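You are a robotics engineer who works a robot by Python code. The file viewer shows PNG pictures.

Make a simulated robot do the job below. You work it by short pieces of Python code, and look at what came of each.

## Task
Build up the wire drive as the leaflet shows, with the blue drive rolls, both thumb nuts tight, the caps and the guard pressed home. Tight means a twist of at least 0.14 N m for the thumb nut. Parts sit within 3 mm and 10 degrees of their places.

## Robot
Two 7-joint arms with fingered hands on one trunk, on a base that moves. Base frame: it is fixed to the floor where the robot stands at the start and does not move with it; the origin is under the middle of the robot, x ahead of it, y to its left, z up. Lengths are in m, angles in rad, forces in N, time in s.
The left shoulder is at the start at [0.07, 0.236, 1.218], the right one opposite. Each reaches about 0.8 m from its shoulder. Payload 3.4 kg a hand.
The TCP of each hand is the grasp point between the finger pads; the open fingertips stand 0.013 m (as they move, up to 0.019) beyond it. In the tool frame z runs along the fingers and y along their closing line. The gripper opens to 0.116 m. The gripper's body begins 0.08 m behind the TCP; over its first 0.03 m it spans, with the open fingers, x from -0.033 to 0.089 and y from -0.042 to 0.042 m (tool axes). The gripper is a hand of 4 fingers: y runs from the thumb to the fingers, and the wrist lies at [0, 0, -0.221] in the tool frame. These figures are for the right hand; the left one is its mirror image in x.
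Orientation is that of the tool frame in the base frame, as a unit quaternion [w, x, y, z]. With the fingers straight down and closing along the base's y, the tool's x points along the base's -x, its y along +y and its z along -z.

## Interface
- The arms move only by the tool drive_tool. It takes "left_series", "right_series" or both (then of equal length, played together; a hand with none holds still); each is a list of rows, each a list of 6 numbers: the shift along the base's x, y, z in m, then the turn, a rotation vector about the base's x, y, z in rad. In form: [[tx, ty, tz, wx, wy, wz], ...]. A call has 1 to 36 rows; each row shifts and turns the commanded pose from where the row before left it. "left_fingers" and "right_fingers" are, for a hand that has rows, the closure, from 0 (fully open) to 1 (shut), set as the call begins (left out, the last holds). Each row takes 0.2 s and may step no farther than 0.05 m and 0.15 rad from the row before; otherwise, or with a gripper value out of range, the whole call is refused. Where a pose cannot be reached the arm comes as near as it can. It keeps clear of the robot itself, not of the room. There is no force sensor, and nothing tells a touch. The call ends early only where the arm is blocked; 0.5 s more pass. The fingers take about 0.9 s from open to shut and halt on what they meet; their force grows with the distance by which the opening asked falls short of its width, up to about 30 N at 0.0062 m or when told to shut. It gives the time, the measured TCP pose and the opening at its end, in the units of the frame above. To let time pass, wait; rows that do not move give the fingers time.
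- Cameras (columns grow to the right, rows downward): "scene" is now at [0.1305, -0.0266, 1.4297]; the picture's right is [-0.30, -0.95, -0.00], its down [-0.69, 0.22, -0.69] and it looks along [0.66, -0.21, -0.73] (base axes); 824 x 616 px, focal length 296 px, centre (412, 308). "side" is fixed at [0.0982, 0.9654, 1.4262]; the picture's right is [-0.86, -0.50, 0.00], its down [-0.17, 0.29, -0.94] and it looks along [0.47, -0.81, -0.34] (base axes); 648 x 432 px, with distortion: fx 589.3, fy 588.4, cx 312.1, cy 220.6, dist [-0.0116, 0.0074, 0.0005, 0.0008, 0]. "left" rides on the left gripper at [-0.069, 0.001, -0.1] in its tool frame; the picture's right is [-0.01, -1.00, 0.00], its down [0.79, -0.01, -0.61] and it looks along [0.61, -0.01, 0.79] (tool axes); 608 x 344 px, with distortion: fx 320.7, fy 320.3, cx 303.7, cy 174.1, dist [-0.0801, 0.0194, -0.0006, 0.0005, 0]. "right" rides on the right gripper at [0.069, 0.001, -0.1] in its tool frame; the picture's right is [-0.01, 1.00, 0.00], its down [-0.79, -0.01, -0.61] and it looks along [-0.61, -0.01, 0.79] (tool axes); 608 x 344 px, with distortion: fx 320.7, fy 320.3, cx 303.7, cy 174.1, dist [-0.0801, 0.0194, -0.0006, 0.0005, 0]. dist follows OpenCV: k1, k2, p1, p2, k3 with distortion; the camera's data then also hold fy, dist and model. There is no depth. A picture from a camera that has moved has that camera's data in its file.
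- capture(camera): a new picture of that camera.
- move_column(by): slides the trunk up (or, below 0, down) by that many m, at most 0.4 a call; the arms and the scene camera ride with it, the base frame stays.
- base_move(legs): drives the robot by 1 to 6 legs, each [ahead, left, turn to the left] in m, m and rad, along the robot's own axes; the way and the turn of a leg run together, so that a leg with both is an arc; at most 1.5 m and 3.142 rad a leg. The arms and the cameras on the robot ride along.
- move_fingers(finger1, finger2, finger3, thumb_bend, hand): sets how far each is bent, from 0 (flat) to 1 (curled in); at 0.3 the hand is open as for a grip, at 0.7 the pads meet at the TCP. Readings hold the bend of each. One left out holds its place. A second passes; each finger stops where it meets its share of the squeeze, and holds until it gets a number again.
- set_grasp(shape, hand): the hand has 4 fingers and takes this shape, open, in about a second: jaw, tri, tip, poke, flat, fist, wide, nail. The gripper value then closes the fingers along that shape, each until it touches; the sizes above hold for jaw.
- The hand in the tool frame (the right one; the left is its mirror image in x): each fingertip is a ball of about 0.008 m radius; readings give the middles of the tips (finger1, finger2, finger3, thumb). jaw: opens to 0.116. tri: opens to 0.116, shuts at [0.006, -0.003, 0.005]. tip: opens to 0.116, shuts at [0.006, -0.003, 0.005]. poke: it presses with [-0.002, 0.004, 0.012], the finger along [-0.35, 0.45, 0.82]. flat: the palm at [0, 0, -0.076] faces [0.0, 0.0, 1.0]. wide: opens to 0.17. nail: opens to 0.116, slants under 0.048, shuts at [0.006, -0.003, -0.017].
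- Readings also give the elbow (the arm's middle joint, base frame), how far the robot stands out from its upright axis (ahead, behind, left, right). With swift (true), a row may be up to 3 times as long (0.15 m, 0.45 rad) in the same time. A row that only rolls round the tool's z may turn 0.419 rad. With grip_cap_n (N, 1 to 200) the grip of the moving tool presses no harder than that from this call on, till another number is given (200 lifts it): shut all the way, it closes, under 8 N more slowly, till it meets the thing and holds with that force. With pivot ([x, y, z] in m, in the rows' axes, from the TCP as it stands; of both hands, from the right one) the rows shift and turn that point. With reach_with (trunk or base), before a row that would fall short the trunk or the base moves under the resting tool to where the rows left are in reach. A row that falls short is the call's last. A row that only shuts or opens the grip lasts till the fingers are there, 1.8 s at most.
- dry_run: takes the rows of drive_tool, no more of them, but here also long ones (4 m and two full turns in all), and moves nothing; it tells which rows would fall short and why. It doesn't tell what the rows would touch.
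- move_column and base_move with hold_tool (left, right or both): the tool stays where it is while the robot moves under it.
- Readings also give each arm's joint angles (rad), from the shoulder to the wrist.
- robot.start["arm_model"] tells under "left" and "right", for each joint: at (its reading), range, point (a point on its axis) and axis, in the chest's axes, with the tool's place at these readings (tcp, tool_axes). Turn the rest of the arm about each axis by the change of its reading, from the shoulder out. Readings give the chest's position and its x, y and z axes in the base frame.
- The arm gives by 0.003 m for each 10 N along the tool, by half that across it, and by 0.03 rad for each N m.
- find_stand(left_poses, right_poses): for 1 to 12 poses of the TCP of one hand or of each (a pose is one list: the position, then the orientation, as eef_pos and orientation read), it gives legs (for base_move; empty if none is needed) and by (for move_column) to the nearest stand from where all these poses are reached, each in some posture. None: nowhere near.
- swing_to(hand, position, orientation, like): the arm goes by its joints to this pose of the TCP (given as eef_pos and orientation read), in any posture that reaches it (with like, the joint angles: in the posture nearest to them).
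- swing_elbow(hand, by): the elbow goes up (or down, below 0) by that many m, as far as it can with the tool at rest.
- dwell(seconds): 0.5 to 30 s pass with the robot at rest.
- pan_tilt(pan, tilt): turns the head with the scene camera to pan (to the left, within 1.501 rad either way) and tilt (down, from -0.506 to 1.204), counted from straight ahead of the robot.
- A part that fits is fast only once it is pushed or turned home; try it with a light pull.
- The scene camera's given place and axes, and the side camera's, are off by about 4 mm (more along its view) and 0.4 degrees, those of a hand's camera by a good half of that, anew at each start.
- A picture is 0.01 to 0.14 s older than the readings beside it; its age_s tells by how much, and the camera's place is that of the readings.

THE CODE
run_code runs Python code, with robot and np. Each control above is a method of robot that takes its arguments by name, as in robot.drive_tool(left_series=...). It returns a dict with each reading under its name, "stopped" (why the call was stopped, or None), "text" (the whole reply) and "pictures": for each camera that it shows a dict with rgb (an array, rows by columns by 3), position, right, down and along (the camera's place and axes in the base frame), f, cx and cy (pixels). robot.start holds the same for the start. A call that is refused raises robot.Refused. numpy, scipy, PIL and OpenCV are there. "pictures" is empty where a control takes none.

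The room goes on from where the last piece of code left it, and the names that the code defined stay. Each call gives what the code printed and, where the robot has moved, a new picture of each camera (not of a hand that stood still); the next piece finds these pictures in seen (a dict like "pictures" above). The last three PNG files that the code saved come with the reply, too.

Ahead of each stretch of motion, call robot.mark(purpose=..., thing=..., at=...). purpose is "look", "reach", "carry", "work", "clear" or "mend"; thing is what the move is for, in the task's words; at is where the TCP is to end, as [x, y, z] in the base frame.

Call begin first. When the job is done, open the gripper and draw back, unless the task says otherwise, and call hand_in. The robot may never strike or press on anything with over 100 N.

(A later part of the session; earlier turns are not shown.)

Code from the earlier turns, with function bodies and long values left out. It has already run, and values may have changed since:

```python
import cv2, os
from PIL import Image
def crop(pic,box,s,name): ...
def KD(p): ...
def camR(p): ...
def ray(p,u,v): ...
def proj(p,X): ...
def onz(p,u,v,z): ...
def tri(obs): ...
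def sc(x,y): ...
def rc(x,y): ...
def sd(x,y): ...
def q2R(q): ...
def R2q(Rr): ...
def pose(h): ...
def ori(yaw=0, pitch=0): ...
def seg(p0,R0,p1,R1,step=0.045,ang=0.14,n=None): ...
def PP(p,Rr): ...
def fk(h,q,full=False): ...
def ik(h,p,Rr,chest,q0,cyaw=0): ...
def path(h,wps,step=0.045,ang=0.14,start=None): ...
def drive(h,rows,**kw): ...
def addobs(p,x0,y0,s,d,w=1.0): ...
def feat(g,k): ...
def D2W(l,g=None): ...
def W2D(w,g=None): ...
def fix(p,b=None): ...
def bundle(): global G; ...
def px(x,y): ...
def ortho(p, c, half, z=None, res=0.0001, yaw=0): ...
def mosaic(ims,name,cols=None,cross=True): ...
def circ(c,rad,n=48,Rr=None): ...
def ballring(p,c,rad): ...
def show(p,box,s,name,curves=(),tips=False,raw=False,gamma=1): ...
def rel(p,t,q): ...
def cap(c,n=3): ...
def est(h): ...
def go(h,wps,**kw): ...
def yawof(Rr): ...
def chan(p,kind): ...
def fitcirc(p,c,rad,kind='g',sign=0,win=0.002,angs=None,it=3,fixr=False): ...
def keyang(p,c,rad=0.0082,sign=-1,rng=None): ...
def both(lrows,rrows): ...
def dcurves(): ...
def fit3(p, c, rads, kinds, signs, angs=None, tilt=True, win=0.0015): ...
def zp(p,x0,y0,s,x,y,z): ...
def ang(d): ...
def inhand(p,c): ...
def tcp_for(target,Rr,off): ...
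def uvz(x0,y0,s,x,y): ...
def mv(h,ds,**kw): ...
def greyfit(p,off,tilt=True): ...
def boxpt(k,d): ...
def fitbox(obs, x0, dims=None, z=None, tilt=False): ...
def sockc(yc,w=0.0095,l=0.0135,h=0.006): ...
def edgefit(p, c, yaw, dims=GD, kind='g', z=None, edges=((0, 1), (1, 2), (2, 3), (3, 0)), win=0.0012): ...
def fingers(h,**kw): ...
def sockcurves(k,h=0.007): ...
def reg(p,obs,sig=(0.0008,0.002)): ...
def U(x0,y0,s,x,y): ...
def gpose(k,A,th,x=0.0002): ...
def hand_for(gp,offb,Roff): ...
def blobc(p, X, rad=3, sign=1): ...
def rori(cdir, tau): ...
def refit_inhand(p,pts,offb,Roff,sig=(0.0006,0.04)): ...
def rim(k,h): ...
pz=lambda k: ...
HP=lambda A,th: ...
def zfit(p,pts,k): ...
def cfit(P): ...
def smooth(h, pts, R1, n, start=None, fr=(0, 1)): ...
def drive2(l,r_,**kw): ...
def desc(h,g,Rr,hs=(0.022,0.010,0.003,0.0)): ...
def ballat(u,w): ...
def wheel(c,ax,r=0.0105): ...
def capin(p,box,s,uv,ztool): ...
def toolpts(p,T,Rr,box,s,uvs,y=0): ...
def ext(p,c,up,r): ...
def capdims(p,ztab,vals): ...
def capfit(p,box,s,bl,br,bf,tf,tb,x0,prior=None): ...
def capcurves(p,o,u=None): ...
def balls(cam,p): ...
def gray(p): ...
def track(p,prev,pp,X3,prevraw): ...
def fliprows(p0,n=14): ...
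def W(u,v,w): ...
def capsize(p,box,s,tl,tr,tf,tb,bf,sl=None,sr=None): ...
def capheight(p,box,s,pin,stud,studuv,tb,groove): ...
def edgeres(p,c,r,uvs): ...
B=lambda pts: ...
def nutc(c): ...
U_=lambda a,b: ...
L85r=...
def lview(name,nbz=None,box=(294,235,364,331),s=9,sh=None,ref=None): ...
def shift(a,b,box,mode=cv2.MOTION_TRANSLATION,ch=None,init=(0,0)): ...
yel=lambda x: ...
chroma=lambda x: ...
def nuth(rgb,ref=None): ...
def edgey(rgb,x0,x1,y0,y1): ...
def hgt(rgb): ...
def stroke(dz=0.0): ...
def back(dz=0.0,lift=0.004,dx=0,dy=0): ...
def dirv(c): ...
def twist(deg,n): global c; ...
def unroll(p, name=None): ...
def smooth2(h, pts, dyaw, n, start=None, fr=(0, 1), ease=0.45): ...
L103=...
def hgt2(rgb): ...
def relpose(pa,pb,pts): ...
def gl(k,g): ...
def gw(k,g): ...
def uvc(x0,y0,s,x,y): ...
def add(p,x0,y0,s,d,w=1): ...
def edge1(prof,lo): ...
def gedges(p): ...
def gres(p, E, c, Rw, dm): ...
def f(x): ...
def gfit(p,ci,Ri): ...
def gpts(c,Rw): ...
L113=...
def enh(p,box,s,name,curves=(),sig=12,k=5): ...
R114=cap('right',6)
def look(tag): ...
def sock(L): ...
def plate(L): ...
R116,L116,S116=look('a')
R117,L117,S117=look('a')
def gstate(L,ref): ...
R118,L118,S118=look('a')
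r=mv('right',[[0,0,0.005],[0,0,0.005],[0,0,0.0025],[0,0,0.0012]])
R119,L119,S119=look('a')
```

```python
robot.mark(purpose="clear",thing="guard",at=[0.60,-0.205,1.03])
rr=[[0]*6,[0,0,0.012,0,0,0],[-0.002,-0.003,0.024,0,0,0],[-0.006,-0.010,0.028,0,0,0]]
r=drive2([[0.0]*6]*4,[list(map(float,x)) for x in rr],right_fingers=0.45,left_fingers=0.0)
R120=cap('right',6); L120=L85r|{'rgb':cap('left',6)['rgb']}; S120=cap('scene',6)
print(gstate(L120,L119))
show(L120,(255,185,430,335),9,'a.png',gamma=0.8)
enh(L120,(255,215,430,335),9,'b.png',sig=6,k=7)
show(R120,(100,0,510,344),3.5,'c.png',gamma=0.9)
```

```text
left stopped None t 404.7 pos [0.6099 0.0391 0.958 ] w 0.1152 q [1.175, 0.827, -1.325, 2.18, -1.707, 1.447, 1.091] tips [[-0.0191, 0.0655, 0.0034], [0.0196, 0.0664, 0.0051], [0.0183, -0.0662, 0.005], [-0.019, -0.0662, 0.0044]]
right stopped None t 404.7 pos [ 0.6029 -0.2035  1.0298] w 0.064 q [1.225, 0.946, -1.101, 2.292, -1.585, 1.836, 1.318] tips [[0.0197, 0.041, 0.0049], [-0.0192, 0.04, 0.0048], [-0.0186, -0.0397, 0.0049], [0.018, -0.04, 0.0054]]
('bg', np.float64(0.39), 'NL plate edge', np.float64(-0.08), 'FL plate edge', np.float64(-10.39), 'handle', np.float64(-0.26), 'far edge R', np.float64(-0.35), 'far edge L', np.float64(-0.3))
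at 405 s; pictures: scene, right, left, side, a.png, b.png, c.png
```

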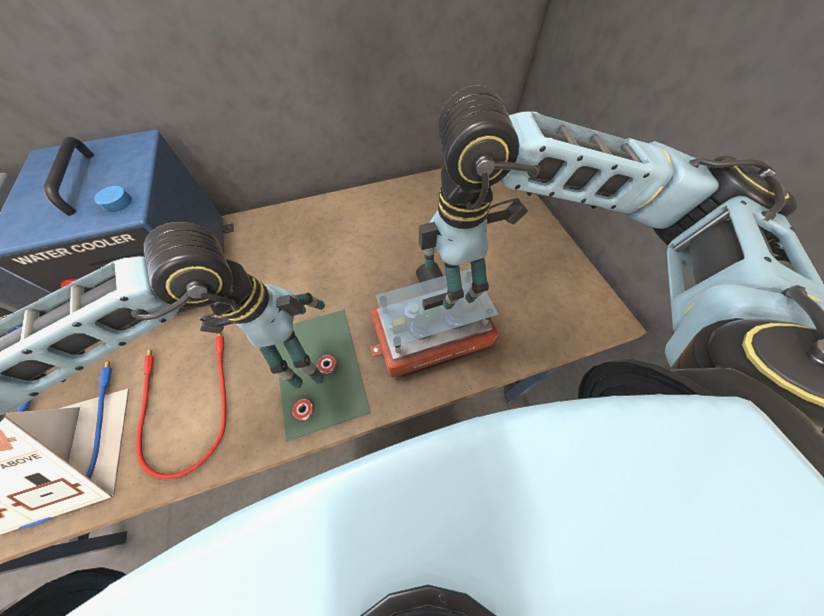

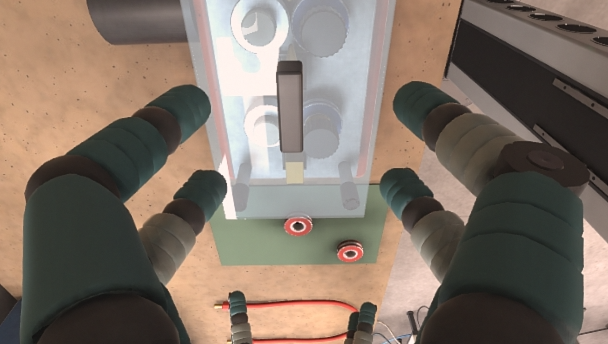

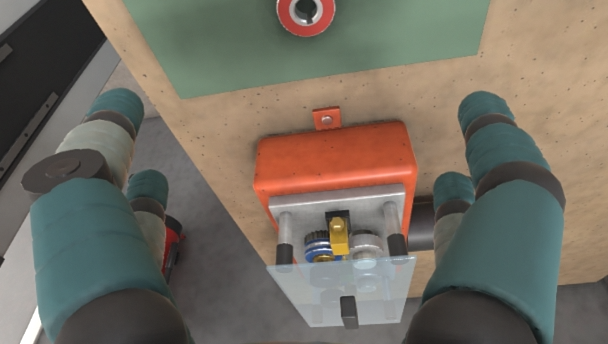

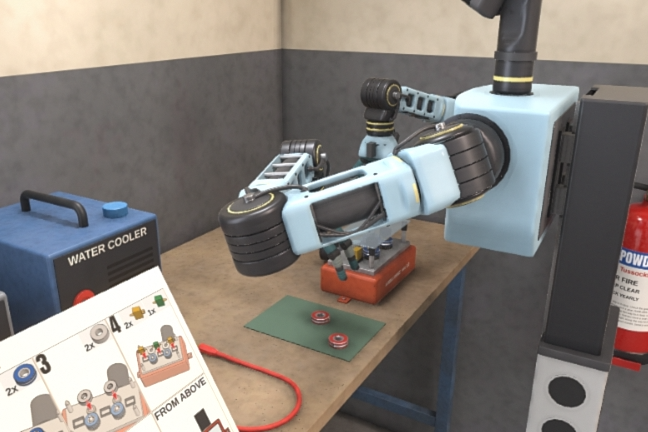

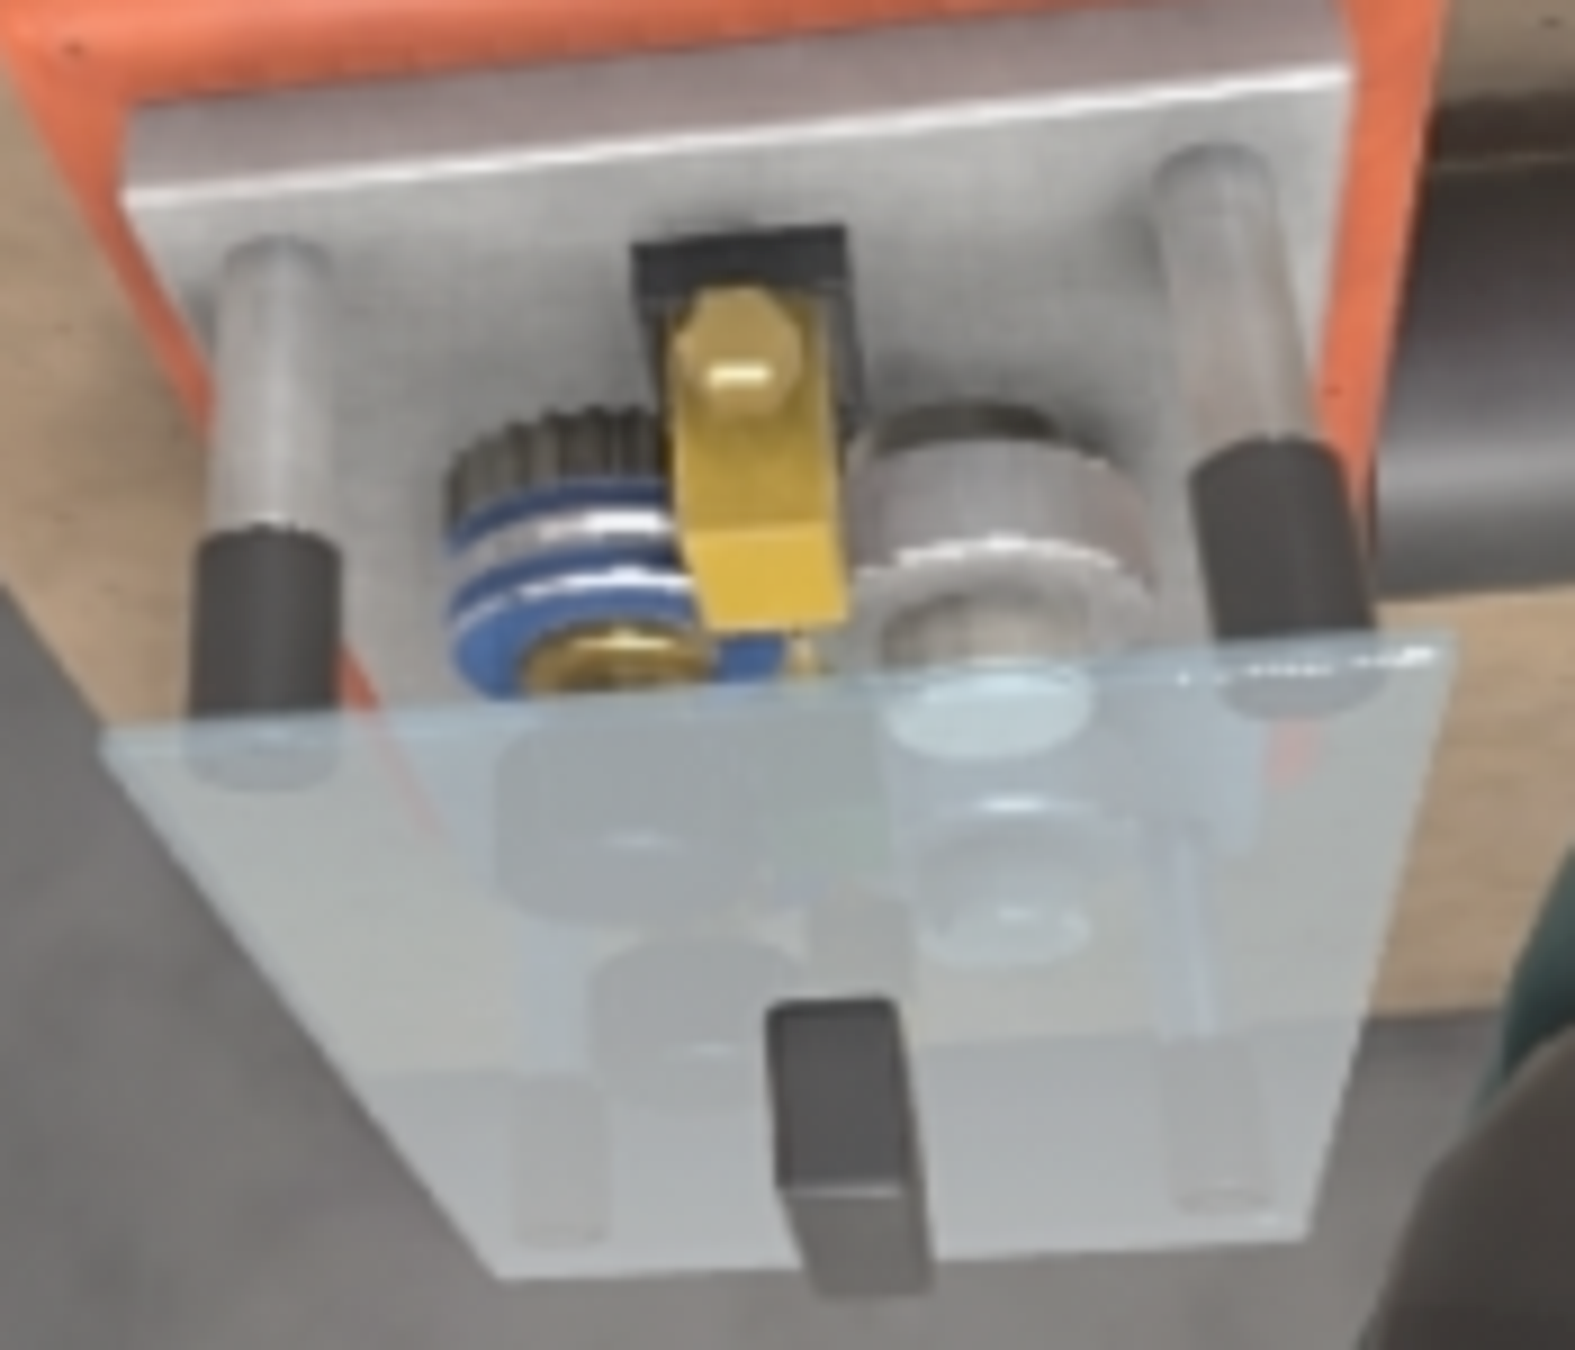

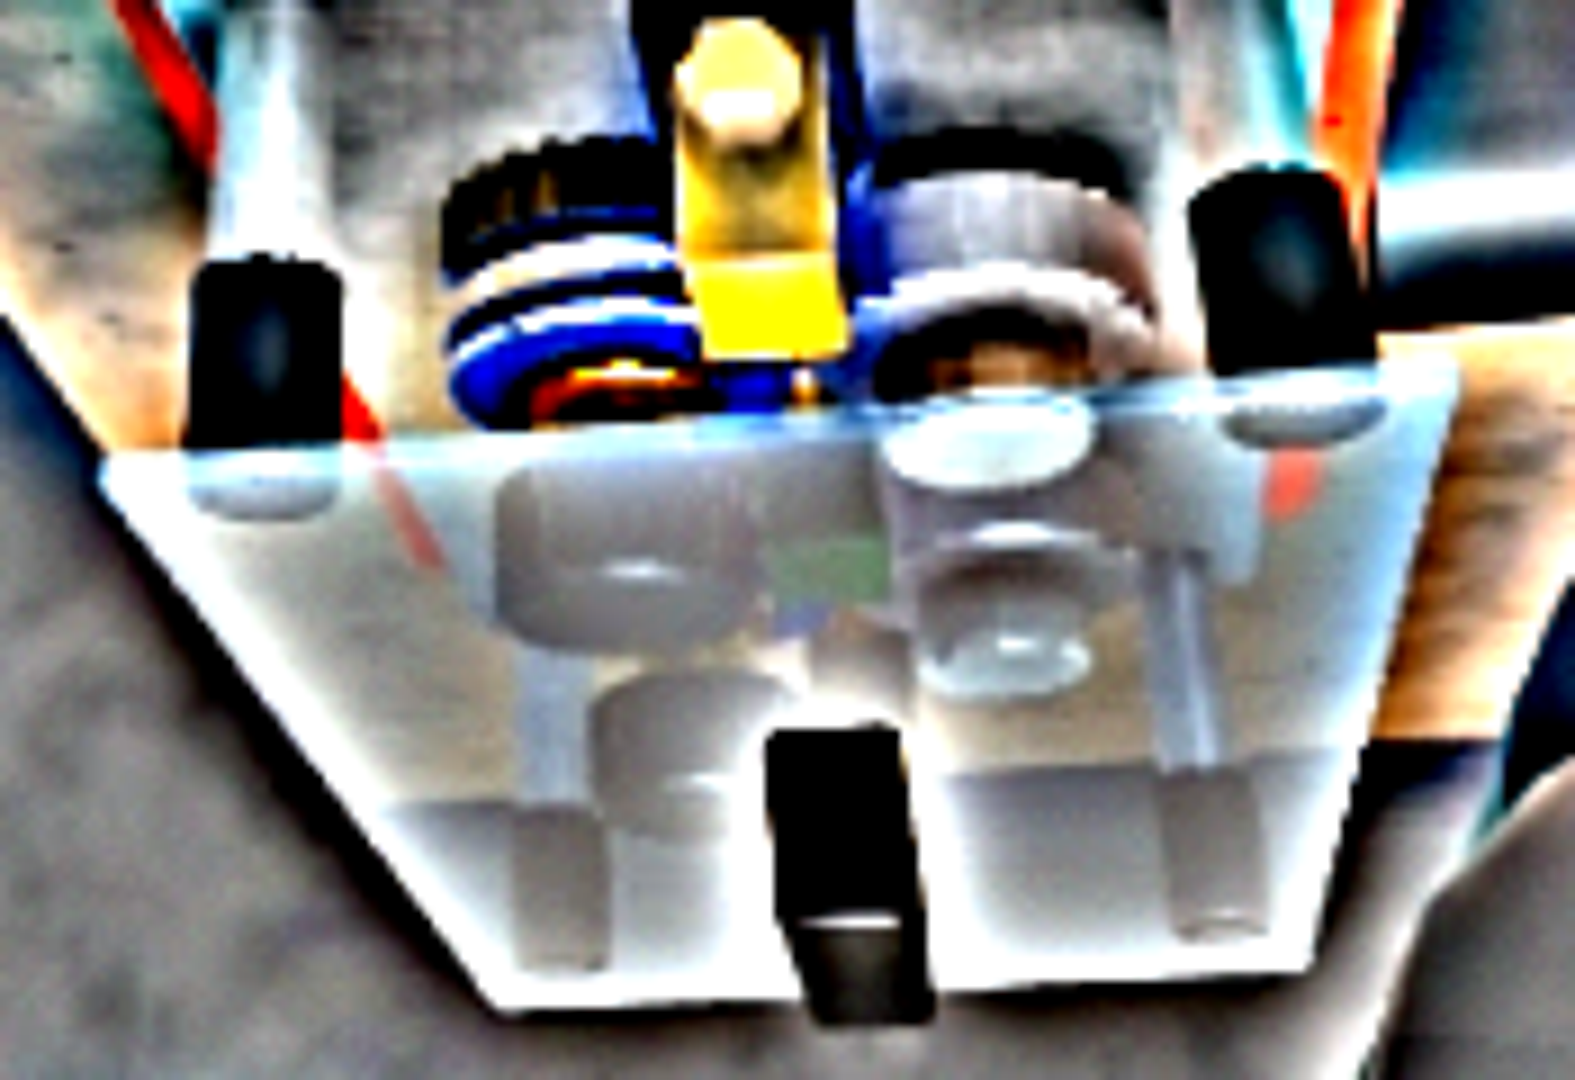

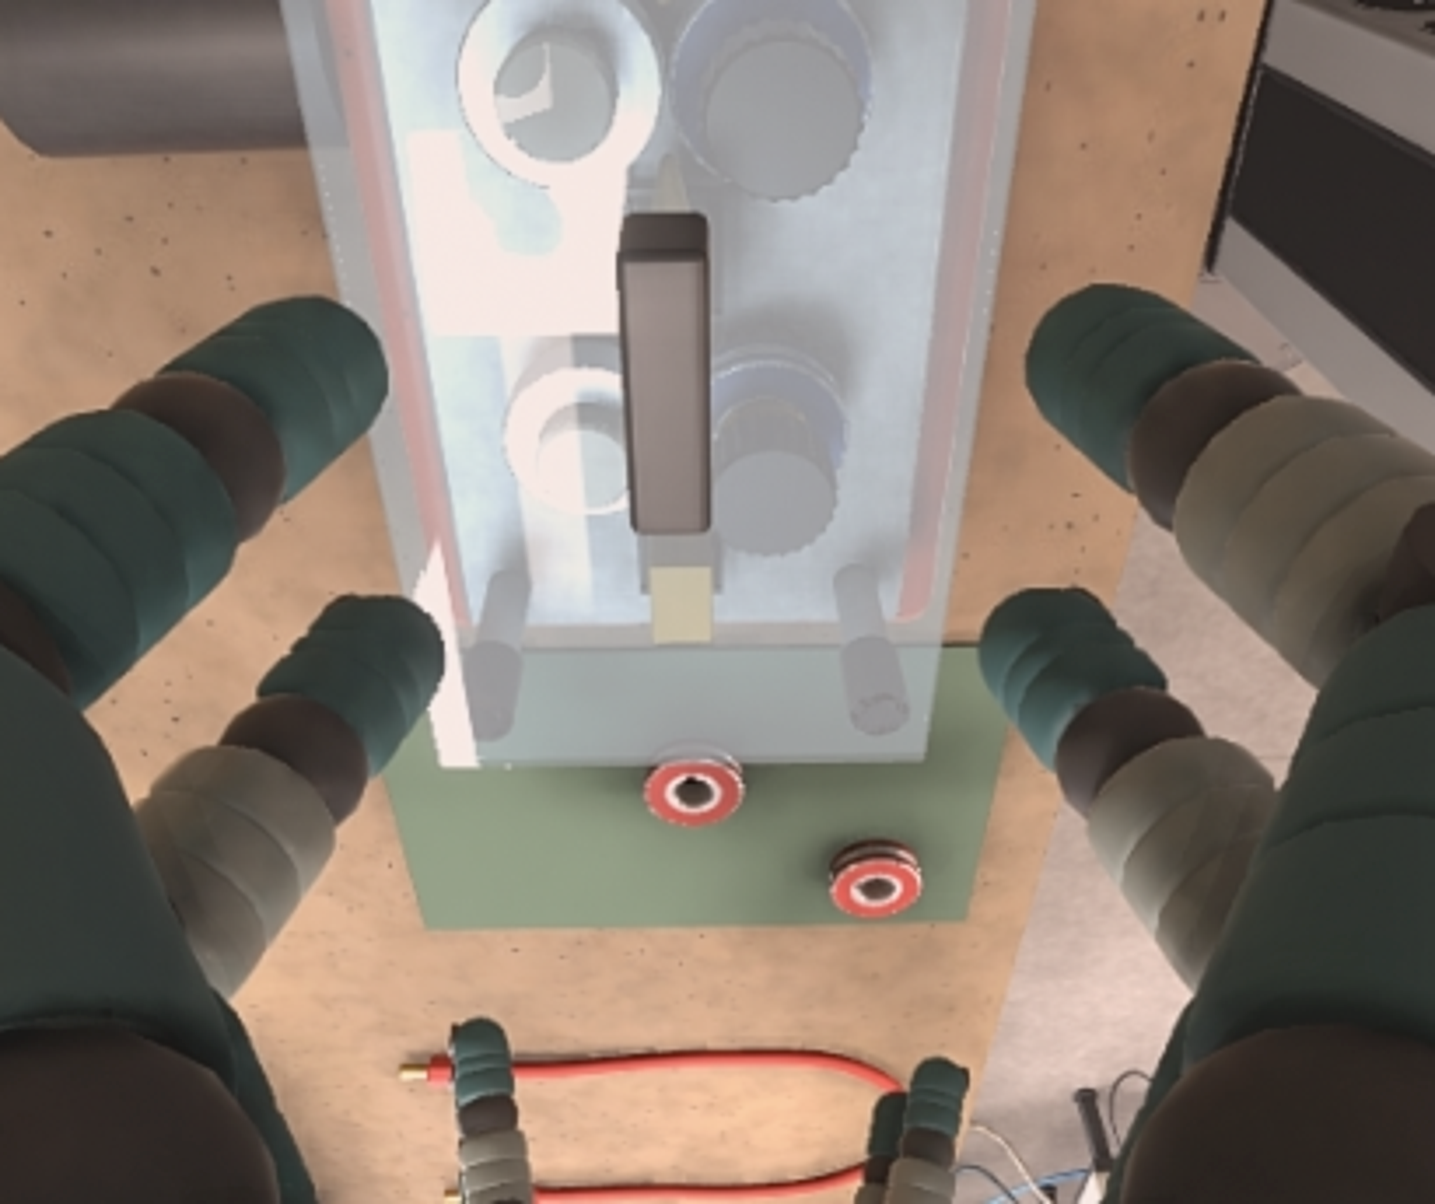

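```python
def hp_(rgb):
    g=rgb.astype(np.float32); return g-cv2.GaussianBlur(g,(0,0),4)
for nm,L in (('L103',L103),('L113',L113),('L120',L120)):
    a,b=L85r['rgb'],L['rgb']
    print(nm,'bg',shift(a,b,(262,192,345,228)),'yellow top',shift(a,b,(330,240,352,257),ch=chroma),'capL',shift(hp_(a),hp_(b),(352,262,378,273)),'capR',shift(hp_(a),hp_(b),(357,286,378,296)),'rollR rim',shift(hp_(a),hp_(b),(358,270,374,278)))
A=[enh(L,(325,235,390,305),9,None,sig=6,k=kk) for L,kk in ((L85r,2),(L113,4),(L120,6))]
Image.fromarray(np.hstack(A)).save('a.png')
Sd=cap('side',6); show(Sd,(300,205,440,315),10,'b.png',gamma=0.9)
```

```text
L103 bg [-0.01 -0.13  0.97] yellow top [-0.12 -0.64  0.99] capL [ 0.05 -0.11  0.98] capR [ 0.05 -0.03  0.96] rollR rim [-0.55  0.04  0.96]
L113 bg [-0.03 -0.06  0.95] yellow top [-0.2  -0.47  0.99] capL [-0.02 -0.05  0.98] capR [4.72 8.11 0.78] rollR rim [ 0.65 -0.21  0.91]
L120 bg [-0.12 -0.09  0.95] yellow top [-0.24 -0.45  0.99] capL [-0.09 -0.03  0.92] capR [5.15 8.13 0.73] rollR rim [ 0.18 -0.15  0.95]
at 405 s; pictures: a.png, b.png
```

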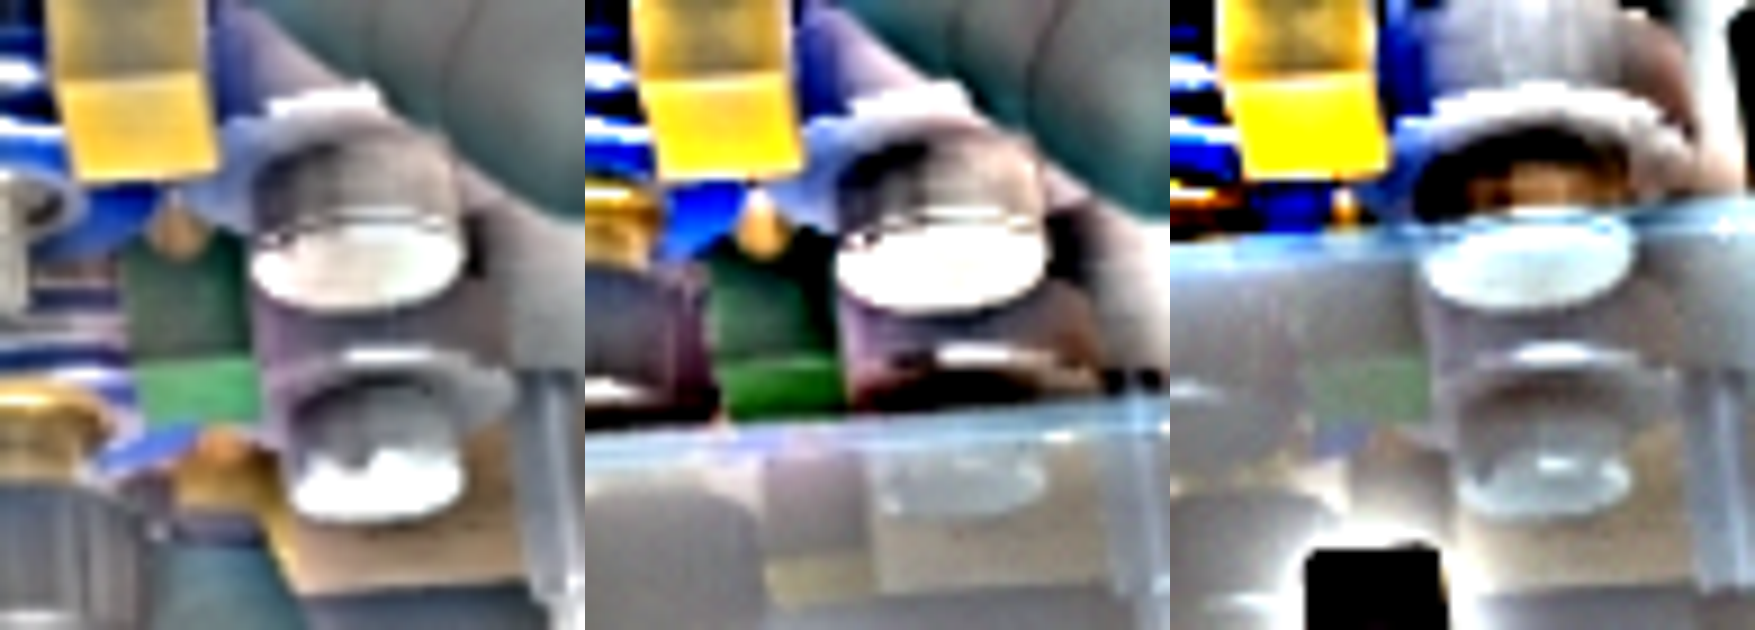

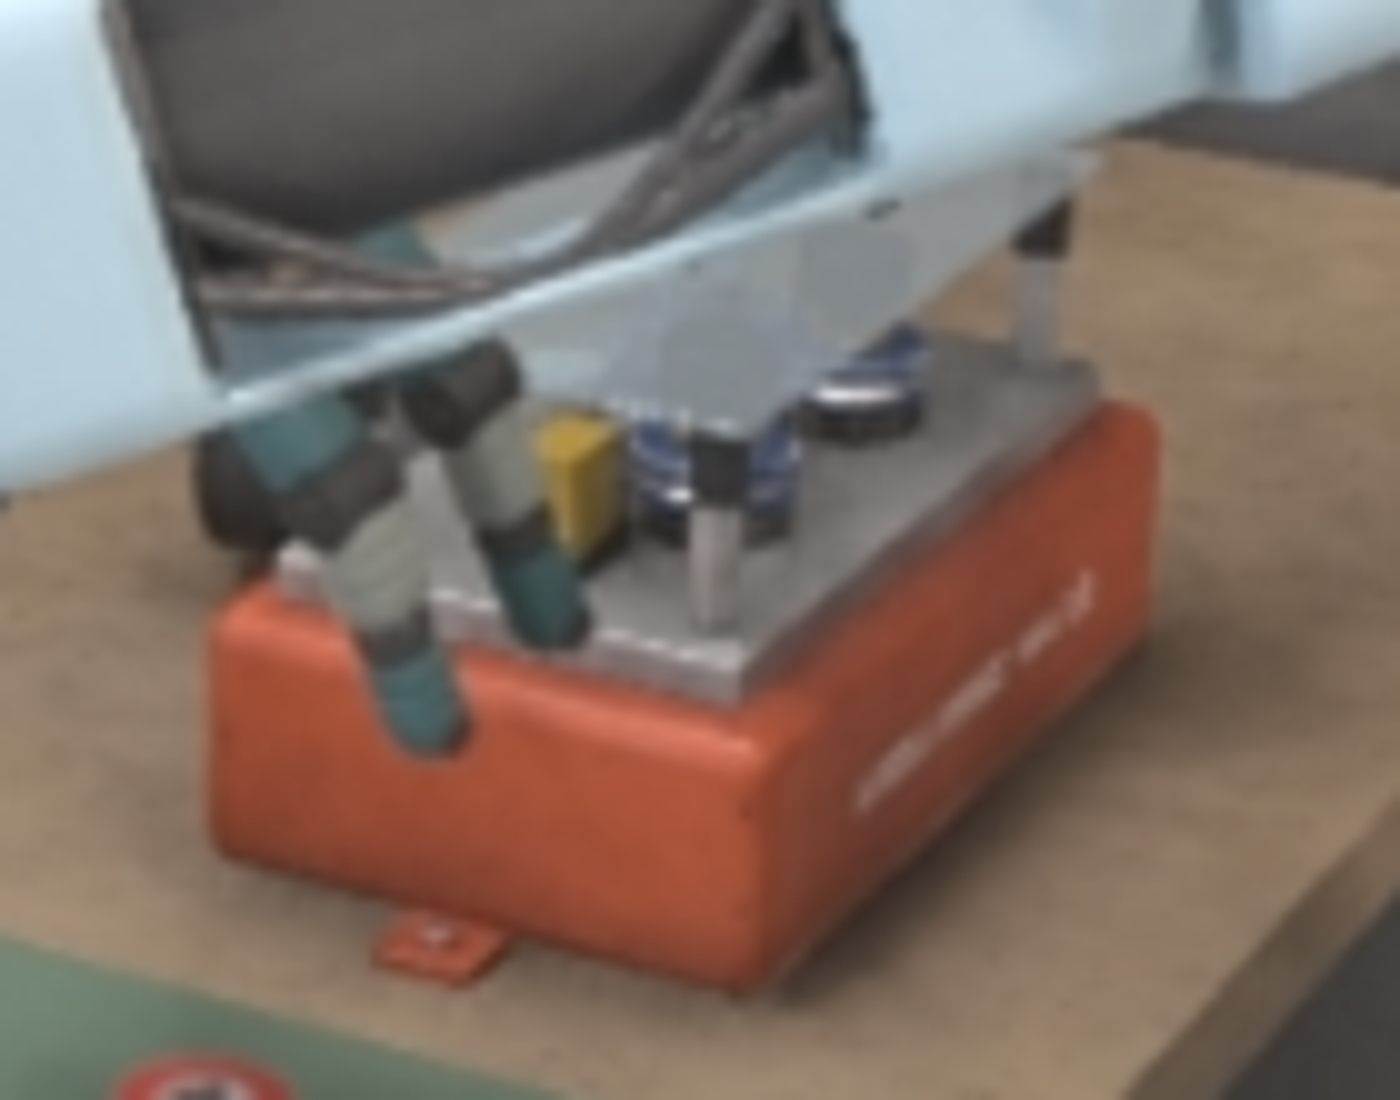

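```python
robot.mark(purpose="clear",thing="wire drive, finished",at=[0.598,-0.345,1.065])
rr=[[-0.001,-0.02,0.014,0,0,0],[-0.002,-0.04,0.012,0,0,0],[-0.001,-0.045,0.007,0,0,0],[-0.001,-0.036,0.002,0,0,0]]
ll=[[-0.002,0.005,0.012,0,0,0],[-0.004,0.010,0.018,0,0,0],[-0.004,0.010,0.018,0,0,0],[-0.002,0.005,0.010,0,0,0]]
rr=[list(map(float,x)) for x in rr]; ll=[list(map(float,x)) for x in ll]
t=robot.dry_run(left_series=ll,right_series=rr)['text']; print(t[:200])
if t.startswith('every row'):
    r=drive2(ll,rr,right_fingers=0.0,left_fingers=0.0); print(r['right_elbow'],r['left_elbow'])
S121=cap('scene',6); show(S121,(360,255,520,385),9,'a.png',gamma=0.9)
Sd=cap('side',6); show(Sd,(300,205,440,315),9,'b.png',gamma=0.9)
```

```text
every row is in reach
left fingertips at the last pose, as now bent (base frame): [[0.537, 0.101, 1.007], [0.529, 0.065, 1.016], [0.658, 0.037, 1.016], [0.666, 0.073, 1.008]]
right fingertips at the l
left stopped None t 406.1 pos [0.5966 0.0713 1.0171] w 0.1152 q [1.251, 0.951, -1.203, 2.279, -1.527, 1.538, 1.08] tips [[-0.0191, 0.0655, 0.0034], [0.0196, 0.0664, 0.0051], [0.0183, -0.0662, 0.005], [-0.019, -0.0662, 0.0044]]
right stopped None t 406.1 pos [ 0.595 -0.343  1.065] w 0.1162 q [1.18, 1.468, -0.927, 2.29, -1.41, 1.791, 0.846] tips [[0.0192, 0.0662, 0.0053], [-0.0186, 0.0663, 0.0053], [-0.0191, -0.0663, 0.0048], [0.0177, -0.0667, 0.0044]]
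[0.3759, -0.5422, 1.2177] [0.4937, 0.4052, 1.1718]
at 406 s; pictures: scene, right, left, side, a.png, b.png
```

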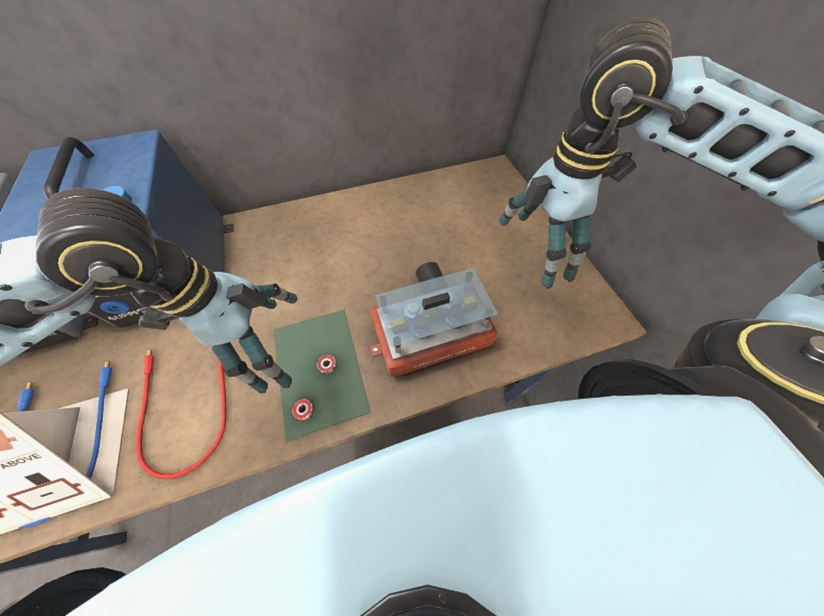

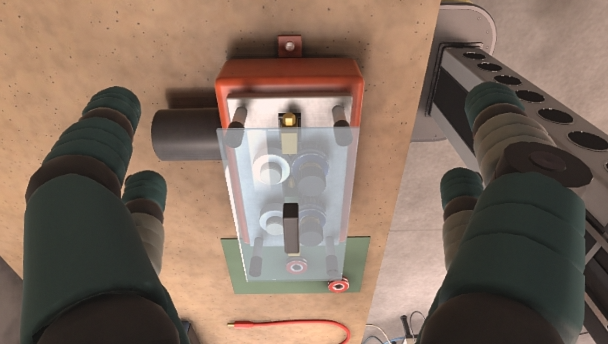

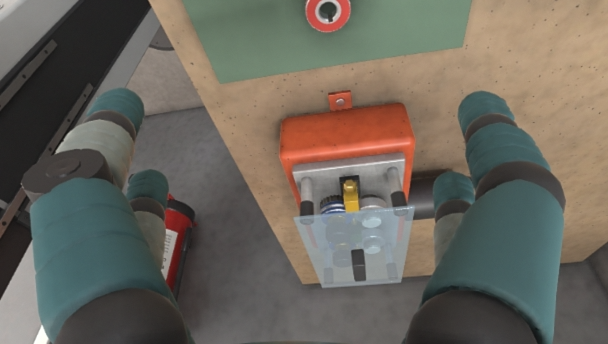

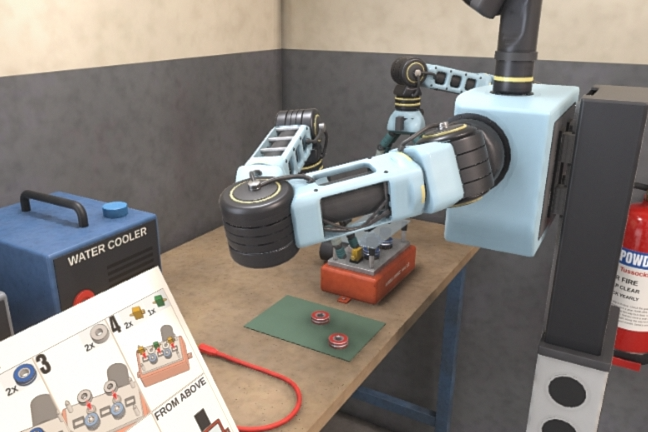

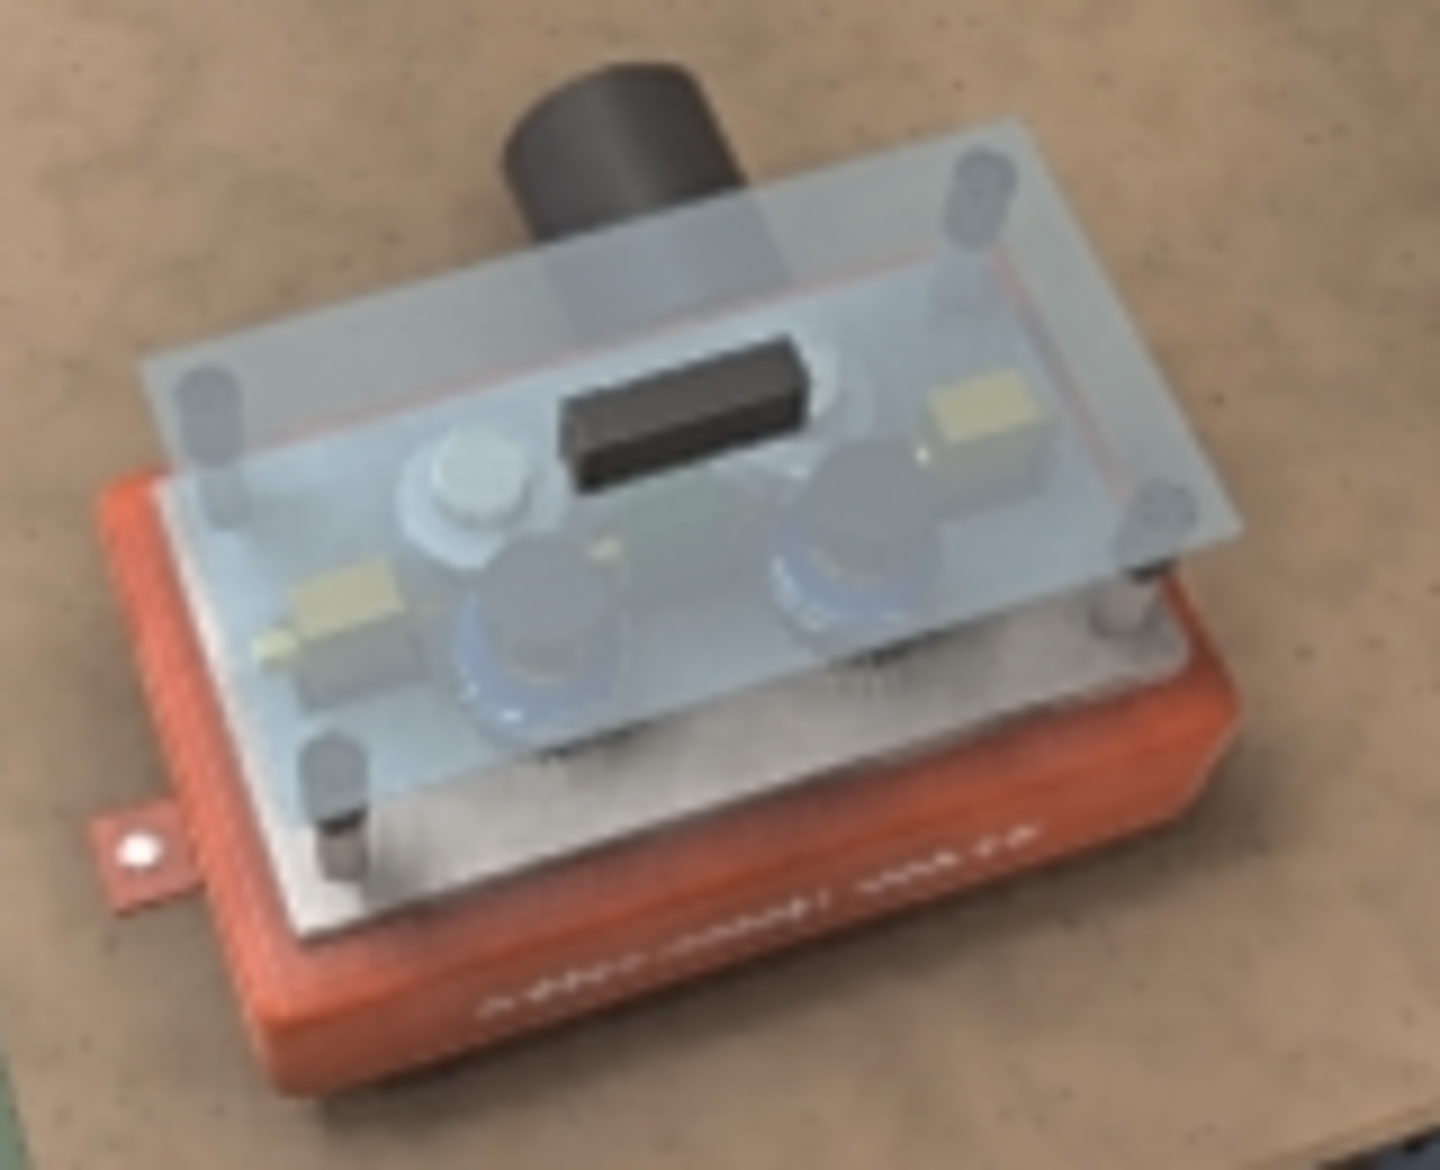

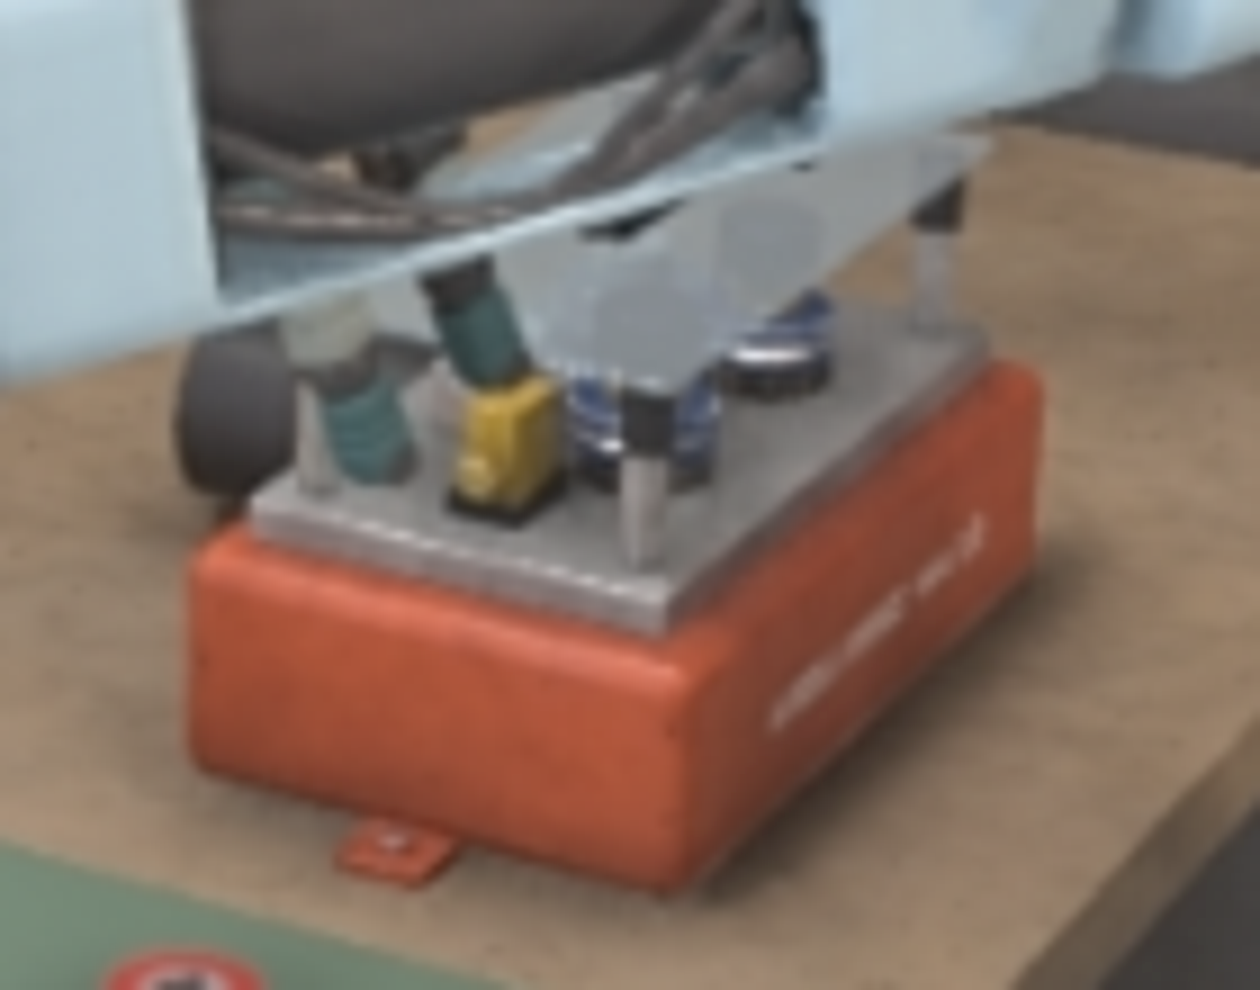

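Request:
hand_in()

```text
Handed in.
```

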